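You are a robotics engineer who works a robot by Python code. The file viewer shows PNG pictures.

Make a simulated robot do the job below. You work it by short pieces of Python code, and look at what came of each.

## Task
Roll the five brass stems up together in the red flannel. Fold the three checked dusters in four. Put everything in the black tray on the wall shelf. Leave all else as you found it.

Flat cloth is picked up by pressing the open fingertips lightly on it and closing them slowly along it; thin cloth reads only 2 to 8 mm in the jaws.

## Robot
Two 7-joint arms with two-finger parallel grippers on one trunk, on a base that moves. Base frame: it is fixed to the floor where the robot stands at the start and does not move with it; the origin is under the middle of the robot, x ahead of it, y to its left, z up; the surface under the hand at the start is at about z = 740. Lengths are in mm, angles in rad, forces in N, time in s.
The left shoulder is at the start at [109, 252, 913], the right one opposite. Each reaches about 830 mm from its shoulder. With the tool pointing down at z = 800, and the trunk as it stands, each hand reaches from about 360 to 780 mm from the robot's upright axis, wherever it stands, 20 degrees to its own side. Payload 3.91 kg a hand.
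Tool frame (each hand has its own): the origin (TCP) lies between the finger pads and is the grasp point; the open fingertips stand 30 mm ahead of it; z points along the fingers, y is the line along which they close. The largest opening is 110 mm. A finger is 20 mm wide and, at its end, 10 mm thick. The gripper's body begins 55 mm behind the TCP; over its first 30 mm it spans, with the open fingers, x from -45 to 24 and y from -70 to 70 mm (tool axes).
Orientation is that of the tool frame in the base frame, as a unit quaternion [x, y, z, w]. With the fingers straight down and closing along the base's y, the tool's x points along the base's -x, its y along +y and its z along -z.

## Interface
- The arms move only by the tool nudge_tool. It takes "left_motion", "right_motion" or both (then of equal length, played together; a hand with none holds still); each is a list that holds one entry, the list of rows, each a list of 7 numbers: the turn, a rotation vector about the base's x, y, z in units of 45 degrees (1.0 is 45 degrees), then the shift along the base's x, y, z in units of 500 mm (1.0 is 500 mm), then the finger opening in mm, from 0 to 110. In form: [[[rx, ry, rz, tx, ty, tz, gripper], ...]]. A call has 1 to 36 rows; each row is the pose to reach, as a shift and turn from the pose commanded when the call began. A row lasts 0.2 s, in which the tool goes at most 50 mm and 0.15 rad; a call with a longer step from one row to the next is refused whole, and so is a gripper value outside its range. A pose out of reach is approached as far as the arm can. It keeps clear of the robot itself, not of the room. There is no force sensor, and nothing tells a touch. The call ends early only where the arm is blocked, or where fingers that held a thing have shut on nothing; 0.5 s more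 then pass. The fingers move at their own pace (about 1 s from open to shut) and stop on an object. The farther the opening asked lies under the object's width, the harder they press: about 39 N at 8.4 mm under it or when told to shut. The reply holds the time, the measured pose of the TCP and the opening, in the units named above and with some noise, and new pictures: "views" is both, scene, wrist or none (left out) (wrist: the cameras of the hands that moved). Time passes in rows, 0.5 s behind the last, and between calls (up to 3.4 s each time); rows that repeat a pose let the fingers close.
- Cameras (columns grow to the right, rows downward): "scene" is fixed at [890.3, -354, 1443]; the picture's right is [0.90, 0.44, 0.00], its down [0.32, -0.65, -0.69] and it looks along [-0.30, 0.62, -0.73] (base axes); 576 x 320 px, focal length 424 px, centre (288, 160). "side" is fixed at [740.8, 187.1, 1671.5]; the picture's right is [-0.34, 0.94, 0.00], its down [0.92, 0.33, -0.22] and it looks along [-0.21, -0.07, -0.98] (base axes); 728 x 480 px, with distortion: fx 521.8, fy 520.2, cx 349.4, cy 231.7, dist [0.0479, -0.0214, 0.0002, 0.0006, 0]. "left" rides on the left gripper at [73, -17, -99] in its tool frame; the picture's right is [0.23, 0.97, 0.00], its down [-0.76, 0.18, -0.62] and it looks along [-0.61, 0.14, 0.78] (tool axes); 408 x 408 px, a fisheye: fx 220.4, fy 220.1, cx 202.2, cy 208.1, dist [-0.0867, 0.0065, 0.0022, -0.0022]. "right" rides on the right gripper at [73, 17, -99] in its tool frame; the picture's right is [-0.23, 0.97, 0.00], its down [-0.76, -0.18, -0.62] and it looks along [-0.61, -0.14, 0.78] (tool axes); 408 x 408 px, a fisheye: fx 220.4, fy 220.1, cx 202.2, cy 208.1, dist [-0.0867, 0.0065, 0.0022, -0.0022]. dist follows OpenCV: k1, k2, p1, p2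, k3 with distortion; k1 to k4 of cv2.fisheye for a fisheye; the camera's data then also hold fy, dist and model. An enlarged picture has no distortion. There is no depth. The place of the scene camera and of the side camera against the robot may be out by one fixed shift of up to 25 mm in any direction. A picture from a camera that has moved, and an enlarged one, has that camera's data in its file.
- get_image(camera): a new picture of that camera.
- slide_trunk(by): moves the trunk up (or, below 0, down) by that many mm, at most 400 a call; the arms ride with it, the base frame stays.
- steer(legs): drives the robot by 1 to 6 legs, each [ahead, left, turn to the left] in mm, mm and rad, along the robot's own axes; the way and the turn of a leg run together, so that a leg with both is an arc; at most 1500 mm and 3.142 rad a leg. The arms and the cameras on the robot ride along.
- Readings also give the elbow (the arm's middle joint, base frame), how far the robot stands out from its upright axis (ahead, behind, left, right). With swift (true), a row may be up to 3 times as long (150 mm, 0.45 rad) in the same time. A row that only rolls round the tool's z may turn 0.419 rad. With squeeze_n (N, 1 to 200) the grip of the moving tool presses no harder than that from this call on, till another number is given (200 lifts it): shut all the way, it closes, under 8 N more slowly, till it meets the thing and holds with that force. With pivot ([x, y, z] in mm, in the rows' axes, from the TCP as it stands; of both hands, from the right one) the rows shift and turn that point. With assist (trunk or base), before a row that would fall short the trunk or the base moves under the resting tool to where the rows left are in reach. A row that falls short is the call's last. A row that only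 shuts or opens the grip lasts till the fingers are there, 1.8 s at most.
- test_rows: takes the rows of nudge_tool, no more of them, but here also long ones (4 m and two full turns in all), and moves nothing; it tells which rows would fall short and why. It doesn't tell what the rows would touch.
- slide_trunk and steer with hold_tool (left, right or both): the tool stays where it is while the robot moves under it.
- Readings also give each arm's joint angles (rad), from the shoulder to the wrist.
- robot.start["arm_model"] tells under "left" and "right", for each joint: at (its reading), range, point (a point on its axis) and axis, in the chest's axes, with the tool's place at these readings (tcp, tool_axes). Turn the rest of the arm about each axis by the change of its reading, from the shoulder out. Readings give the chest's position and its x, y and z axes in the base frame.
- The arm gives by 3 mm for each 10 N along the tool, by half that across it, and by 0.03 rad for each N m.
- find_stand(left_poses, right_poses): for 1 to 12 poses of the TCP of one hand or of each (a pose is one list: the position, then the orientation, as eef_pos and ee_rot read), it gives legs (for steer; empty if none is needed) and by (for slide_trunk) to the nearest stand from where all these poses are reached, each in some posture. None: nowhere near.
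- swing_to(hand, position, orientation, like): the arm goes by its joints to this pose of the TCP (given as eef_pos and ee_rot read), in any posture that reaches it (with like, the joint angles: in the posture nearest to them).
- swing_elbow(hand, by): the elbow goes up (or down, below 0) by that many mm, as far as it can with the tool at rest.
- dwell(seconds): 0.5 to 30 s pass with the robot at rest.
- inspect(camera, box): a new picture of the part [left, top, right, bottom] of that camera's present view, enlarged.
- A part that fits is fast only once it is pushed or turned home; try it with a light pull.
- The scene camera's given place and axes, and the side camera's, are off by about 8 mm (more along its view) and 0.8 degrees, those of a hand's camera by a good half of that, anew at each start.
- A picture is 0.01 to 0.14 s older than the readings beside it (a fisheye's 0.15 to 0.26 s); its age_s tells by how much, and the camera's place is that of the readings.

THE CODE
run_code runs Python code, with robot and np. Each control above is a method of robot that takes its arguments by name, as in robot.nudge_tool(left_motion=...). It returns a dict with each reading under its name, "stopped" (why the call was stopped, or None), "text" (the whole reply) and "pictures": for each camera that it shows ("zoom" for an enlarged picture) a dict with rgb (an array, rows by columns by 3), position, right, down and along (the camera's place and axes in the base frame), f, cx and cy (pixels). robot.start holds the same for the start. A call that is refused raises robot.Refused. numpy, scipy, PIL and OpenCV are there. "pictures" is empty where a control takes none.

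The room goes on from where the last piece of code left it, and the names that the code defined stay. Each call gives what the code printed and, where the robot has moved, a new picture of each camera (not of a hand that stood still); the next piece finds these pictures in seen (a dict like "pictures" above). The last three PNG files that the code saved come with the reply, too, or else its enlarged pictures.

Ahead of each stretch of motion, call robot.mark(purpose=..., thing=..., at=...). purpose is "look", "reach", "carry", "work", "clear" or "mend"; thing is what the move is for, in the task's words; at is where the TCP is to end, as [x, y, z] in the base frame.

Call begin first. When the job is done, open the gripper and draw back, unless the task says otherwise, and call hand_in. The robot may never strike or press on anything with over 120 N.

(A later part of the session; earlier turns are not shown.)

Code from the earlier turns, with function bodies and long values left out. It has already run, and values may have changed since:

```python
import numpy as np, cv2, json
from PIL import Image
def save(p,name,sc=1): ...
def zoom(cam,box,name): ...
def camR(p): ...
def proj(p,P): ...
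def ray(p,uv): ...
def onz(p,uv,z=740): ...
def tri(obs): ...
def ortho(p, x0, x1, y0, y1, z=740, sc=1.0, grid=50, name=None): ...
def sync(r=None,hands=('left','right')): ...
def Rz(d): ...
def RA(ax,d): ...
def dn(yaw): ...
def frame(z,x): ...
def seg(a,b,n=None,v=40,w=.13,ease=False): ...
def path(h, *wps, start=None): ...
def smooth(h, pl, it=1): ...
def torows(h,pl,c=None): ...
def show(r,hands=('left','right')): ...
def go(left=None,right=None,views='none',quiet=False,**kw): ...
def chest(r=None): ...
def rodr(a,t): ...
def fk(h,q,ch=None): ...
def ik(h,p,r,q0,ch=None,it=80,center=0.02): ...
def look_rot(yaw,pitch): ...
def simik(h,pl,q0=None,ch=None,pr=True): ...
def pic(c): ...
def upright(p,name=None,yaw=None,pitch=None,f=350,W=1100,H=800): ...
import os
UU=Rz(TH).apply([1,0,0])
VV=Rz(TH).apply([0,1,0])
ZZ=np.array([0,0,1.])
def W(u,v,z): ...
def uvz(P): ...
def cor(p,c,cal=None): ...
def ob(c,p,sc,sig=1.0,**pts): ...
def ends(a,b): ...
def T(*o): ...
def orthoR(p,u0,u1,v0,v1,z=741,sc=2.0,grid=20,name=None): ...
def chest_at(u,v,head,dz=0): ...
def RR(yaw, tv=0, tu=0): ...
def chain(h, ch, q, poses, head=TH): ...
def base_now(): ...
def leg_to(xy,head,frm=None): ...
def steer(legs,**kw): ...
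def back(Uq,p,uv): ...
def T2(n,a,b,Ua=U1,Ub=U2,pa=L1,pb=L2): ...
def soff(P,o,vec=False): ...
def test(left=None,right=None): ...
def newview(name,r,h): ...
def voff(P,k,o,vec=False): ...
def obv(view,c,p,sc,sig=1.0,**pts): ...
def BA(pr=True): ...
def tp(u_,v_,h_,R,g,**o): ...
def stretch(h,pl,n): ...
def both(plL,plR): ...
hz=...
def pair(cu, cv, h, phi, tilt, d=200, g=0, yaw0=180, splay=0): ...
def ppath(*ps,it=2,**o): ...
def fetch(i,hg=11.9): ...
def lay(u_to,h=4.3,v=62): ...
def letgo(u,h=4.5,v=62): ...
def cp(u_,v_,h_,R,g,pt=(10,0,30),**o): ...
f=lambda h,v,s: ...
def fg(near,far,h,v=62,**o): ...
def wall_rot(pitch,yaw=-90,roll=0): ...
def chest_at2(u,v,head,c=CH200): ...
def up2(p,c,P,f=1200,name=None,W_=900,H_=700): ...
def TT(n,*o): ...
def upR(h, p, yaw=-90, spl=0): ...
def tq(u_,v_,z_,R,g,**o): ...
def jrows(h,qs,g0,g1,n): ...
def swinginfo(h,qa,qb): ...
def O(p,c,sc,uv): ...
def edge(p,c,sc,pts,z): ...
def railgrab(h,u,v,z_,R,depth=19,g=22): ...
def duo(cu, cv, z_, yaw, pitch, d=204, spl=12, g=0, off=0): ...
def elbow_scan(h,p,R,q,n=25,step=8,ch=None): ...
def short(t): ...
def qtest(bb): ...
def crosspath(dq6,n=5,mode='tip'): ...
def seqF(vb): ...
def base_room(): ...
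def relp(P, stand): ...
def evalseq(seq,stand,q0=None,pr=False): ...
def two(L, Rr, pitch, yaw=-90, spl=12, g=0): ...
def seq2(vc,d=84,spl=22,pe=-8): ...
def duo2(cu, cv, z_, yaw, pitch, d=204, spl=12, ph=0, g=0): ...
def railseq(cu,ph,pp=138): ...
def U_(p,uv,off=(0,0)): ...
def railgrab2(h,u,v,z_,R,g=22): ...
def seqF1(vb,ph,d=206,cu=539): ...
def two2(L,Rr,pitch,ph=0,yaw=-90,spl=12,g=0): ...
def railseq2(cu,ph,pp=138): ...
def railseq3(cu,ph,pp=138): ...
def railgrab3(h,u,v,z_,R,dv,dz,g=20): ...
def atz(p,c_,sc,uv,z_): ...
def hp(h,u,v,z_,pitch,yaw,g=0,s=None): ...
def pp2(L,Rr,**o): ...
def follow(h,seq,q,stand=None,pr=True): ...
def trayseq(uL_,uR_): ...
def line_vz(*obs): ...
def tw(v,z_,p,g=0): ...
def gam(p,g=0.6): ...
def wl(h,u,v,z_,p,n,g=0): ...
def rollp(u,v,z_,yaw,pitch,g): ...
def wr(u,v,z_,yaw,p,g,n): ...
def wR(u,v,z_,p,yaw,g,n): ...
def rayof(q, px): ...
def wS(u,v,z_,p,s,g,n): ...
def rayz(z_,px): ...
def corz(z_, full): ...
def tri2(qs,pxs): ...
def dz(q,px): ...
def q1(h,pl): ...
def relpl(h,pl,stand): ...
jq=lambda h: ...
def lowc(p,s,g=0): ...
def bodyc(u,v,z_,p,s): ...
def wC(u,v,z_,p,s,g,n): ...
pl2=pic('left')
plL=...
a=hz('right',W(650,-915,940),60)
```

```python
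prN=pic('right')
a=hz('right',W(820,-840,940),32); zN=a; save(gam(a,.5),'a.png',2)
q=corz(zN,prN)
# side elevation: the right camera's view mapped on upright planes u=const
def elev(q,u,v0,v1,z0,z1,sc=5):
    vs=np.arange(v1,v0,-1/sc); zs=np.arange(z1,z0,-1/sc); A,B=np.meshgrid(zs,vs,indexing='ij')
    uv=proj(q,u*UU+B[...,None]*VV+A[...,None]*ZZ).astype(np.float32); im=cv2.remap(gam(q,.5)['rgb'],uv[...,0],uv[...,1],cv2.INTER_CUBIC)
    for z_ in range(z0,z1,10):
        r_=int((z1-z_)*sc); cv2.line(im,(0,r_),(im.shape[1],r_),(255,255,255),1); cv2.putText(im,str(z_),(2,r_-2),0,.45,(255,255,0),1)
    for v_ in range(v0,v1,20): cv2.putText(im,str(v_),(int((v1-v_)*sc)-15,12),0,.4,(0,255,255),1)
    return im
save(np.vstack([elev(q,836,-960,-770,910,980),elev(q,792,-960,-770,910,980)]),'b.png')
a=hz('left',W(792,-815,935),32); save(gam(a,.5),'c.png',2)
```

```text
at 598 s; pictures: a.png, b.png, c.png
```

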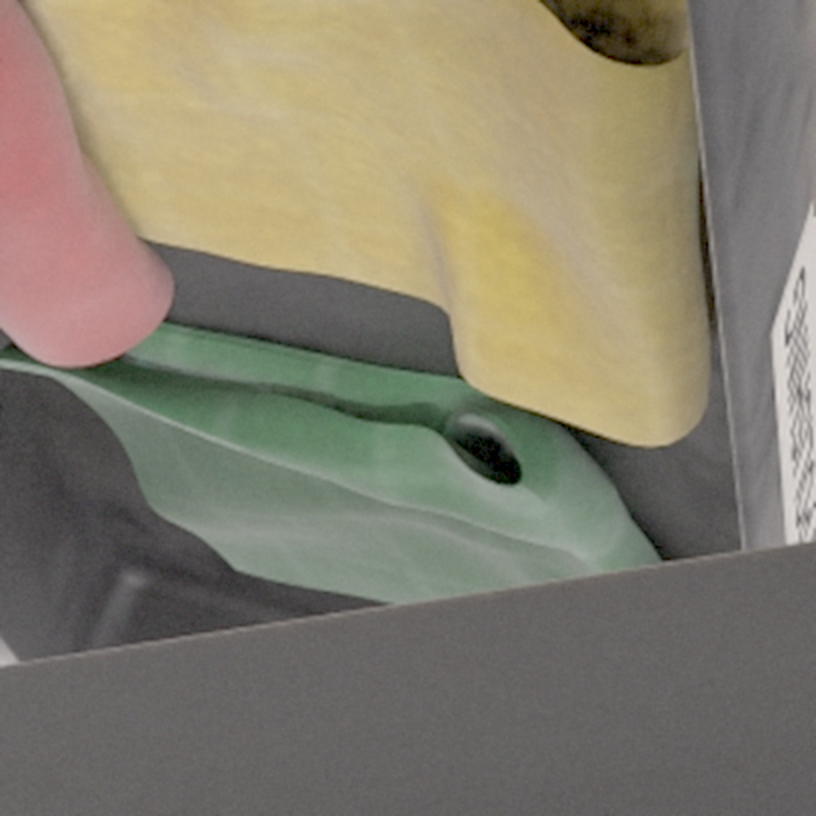

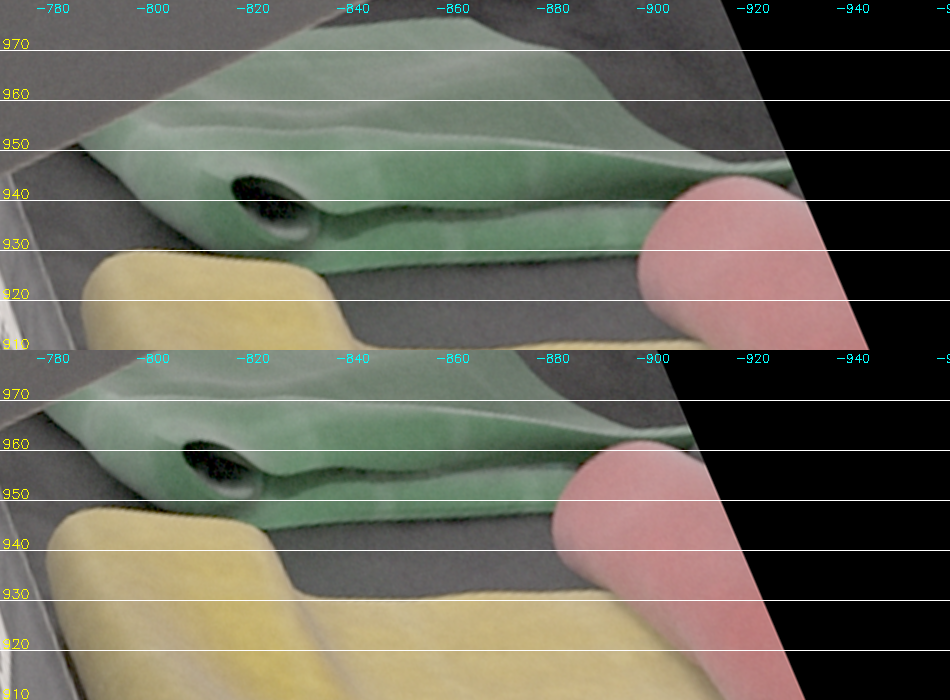

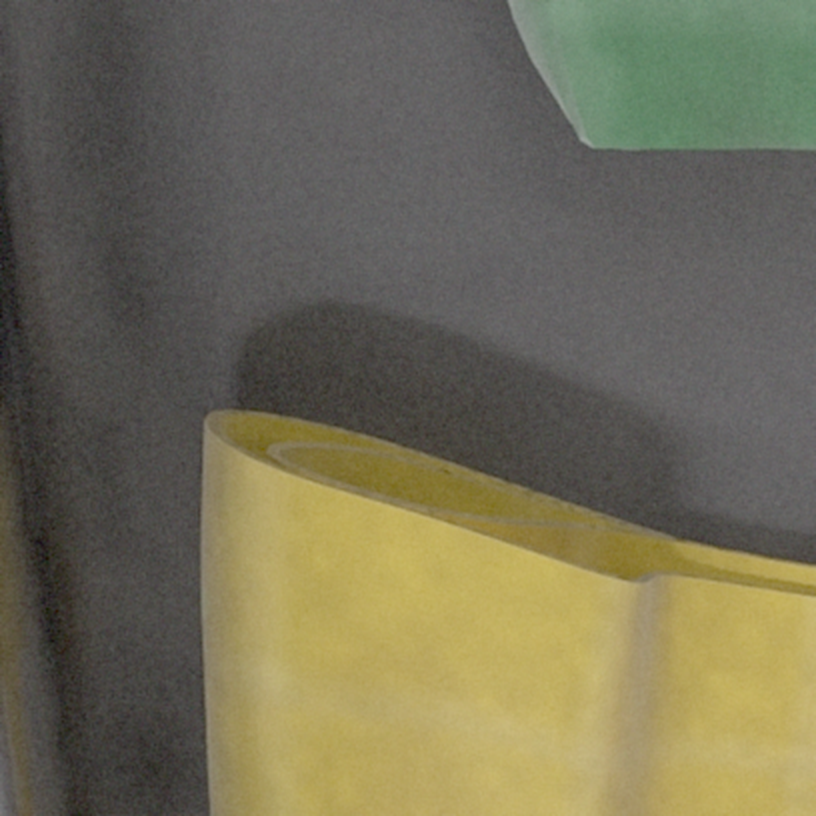

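```python
plL=smooth('left',path('left',wr(800,-780,1075,-86,20,110,3),wr(810,-660,1110,-78,22,110,4)),2)
plR=smooth('right',path('right',wS(435,-690,1060,30,20,110,7)),1)
follow('right',[{'right':tuple(p)} for p in plR[2::2]],jq('right'))
if qtest(dict(left=plL,right=plR)):
    robot.mark(purpose='clear',thing='black tray',at=[float(x) for x in plL[-1][0]])
    r=go(left=plL,right=plR)
    plZ=pic('left'); prZ=pic('right')
    save(gam(plZ),'b.png',2)
    orthoR(cor(gam(plZ),'left'),480,1080,-1000,-730,z=932,sc=1.7,name='a.png');
    a=hz('left',W(770,-870,935),110); up2(gam(a),'left',W(770,-870,935),f=560,name='c.png',W_=1000,H_=600);
```

```text
right [(0, 0.28, [180, -876, 1234]), (0, 0.26, [190, -864, 1251]), (0, 0.23, [201, -850, 1267])] [ 2.6  0.2 -1.4  2.3  1.5 -1.7  1. ]
7 every row is in reach
left [ 644.  -813.9 1136.7] err [ 1.6 -1.  -1.1] 0.003 grip 109.8 q [2.339, 0.962, -1.304, 1.653, 1.651, -1.667, -1.271]
right [ 262.8 -754.2 1084. ] err [-0.3 -0.5 -0.4] 0.005 grip 110.1 q [2.543, 0.22, -1.429, 2.285, 1.52, -1.752, 1.014]
t 600.7 stopped None chest [156.8, -473.4, 1117.9]
at 601 s; pictures: scene, right, left, side, b.png, a.png, c.png
```

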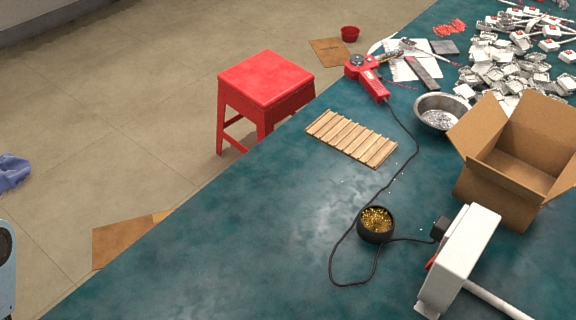

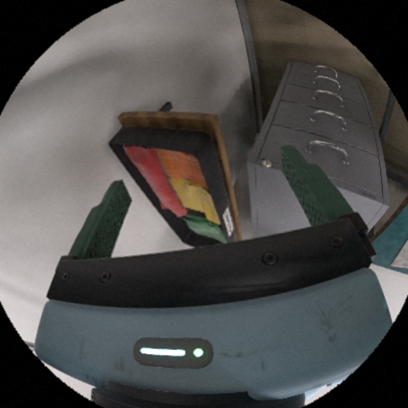

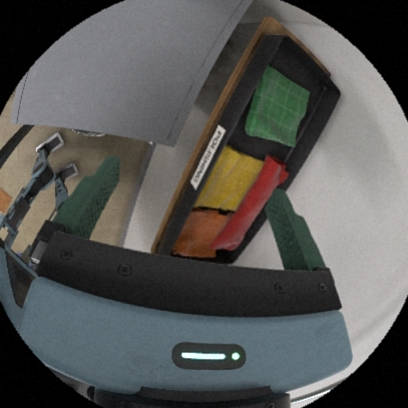

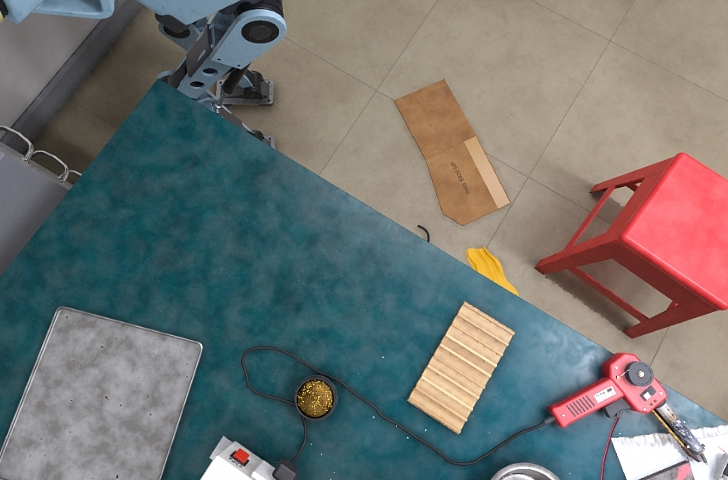

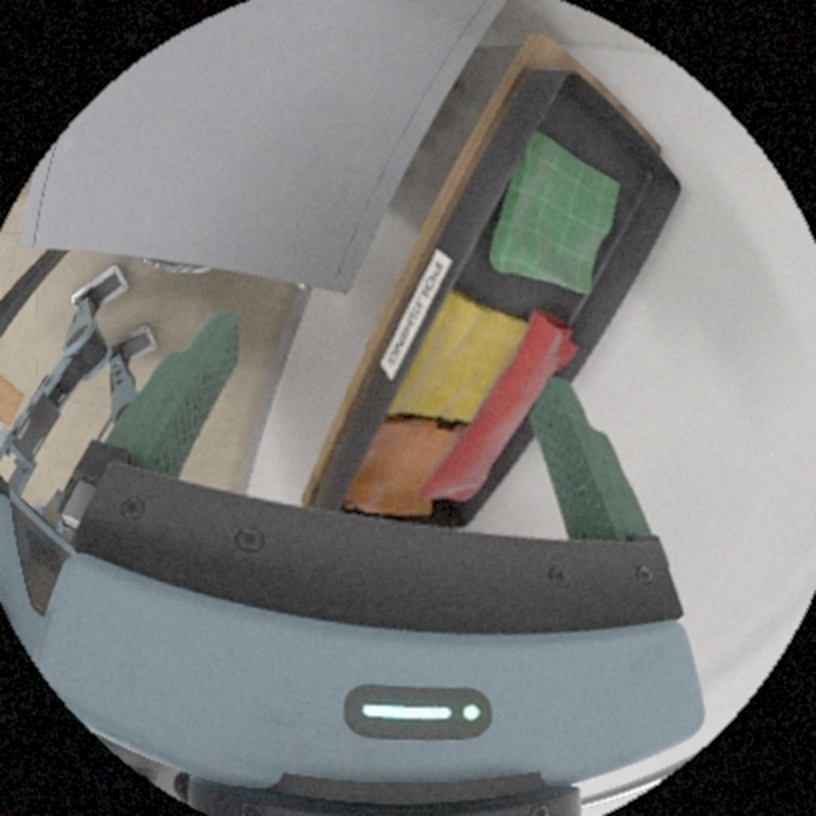

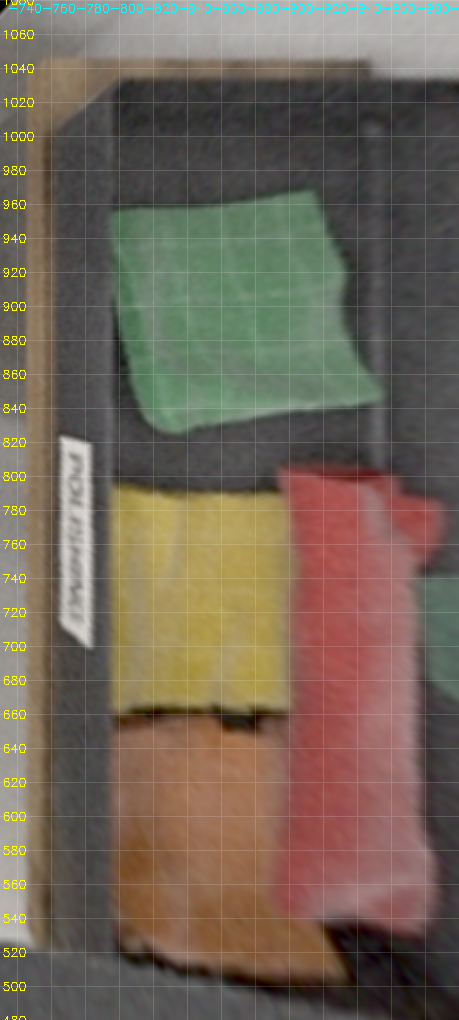

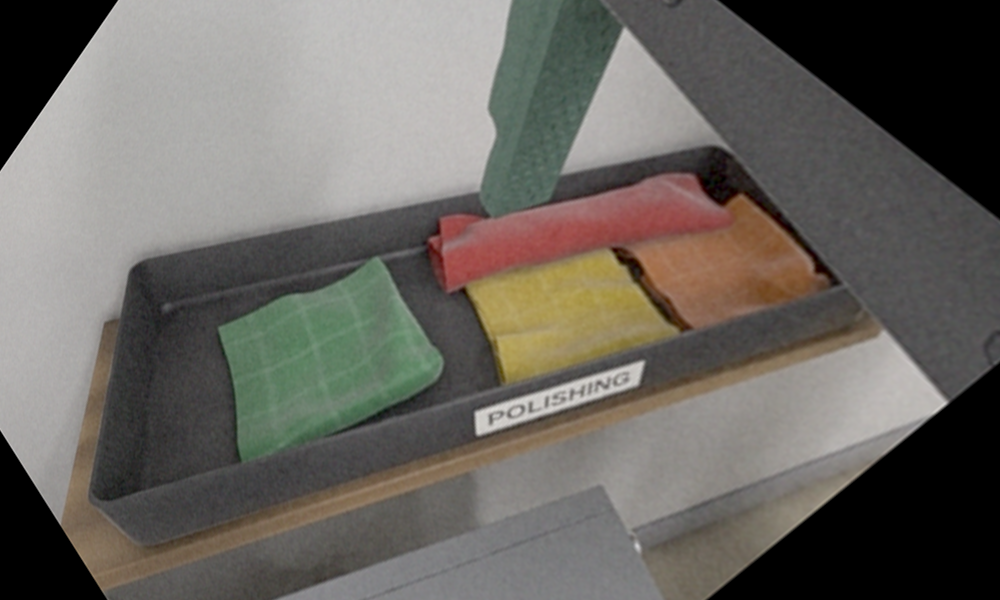

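```python
s0=robot.start['pictures']
rows=[]
for c in ('side','scene'):
    if c in s0: a=s0[c]['rgb']
    else: a=np.array(Image.open(c+'0.png').convert('RGB'))
    b=pic(c)['rgb']; a=cv2.resize(a,(b.shape[1],b.shape[0]))
    im=np.hstack([a,b]); rows.append(cv2.resize(im,(1456,int(im.shape[0]*1456/im.shape[1]))))
save(np.vstack(rows),'a.png')
a=hz('right',W(720,-870,935),70); up2(gam(a),'right',W(720,-870,935),f=1400,name='b.png');
os.remove('c.png')
```

```text
at 601 s; pictures: a.png, b.png
```

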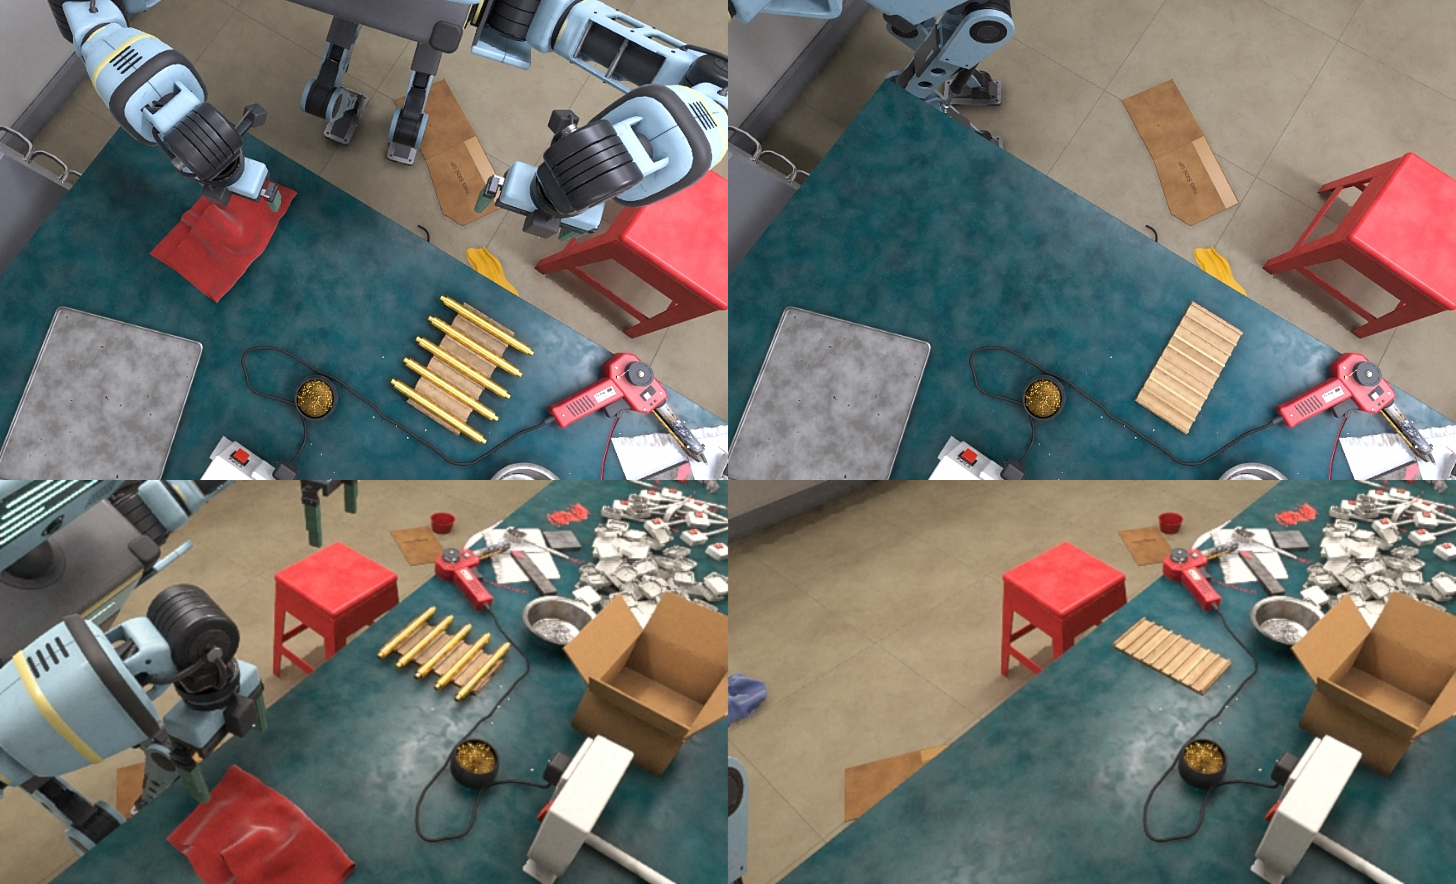

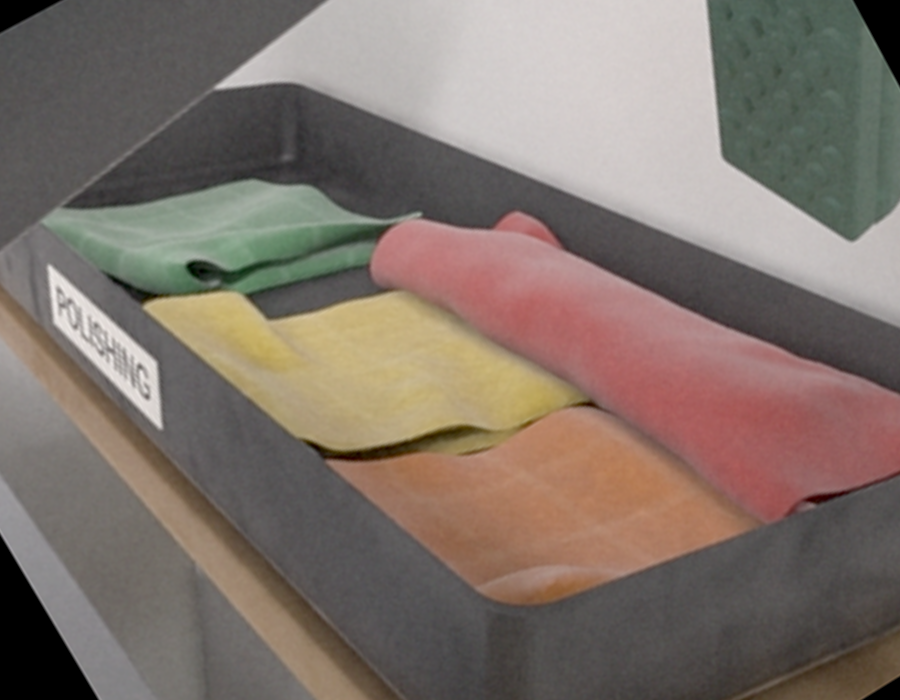

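Request:
hand_in()

```text
Handed in.
```

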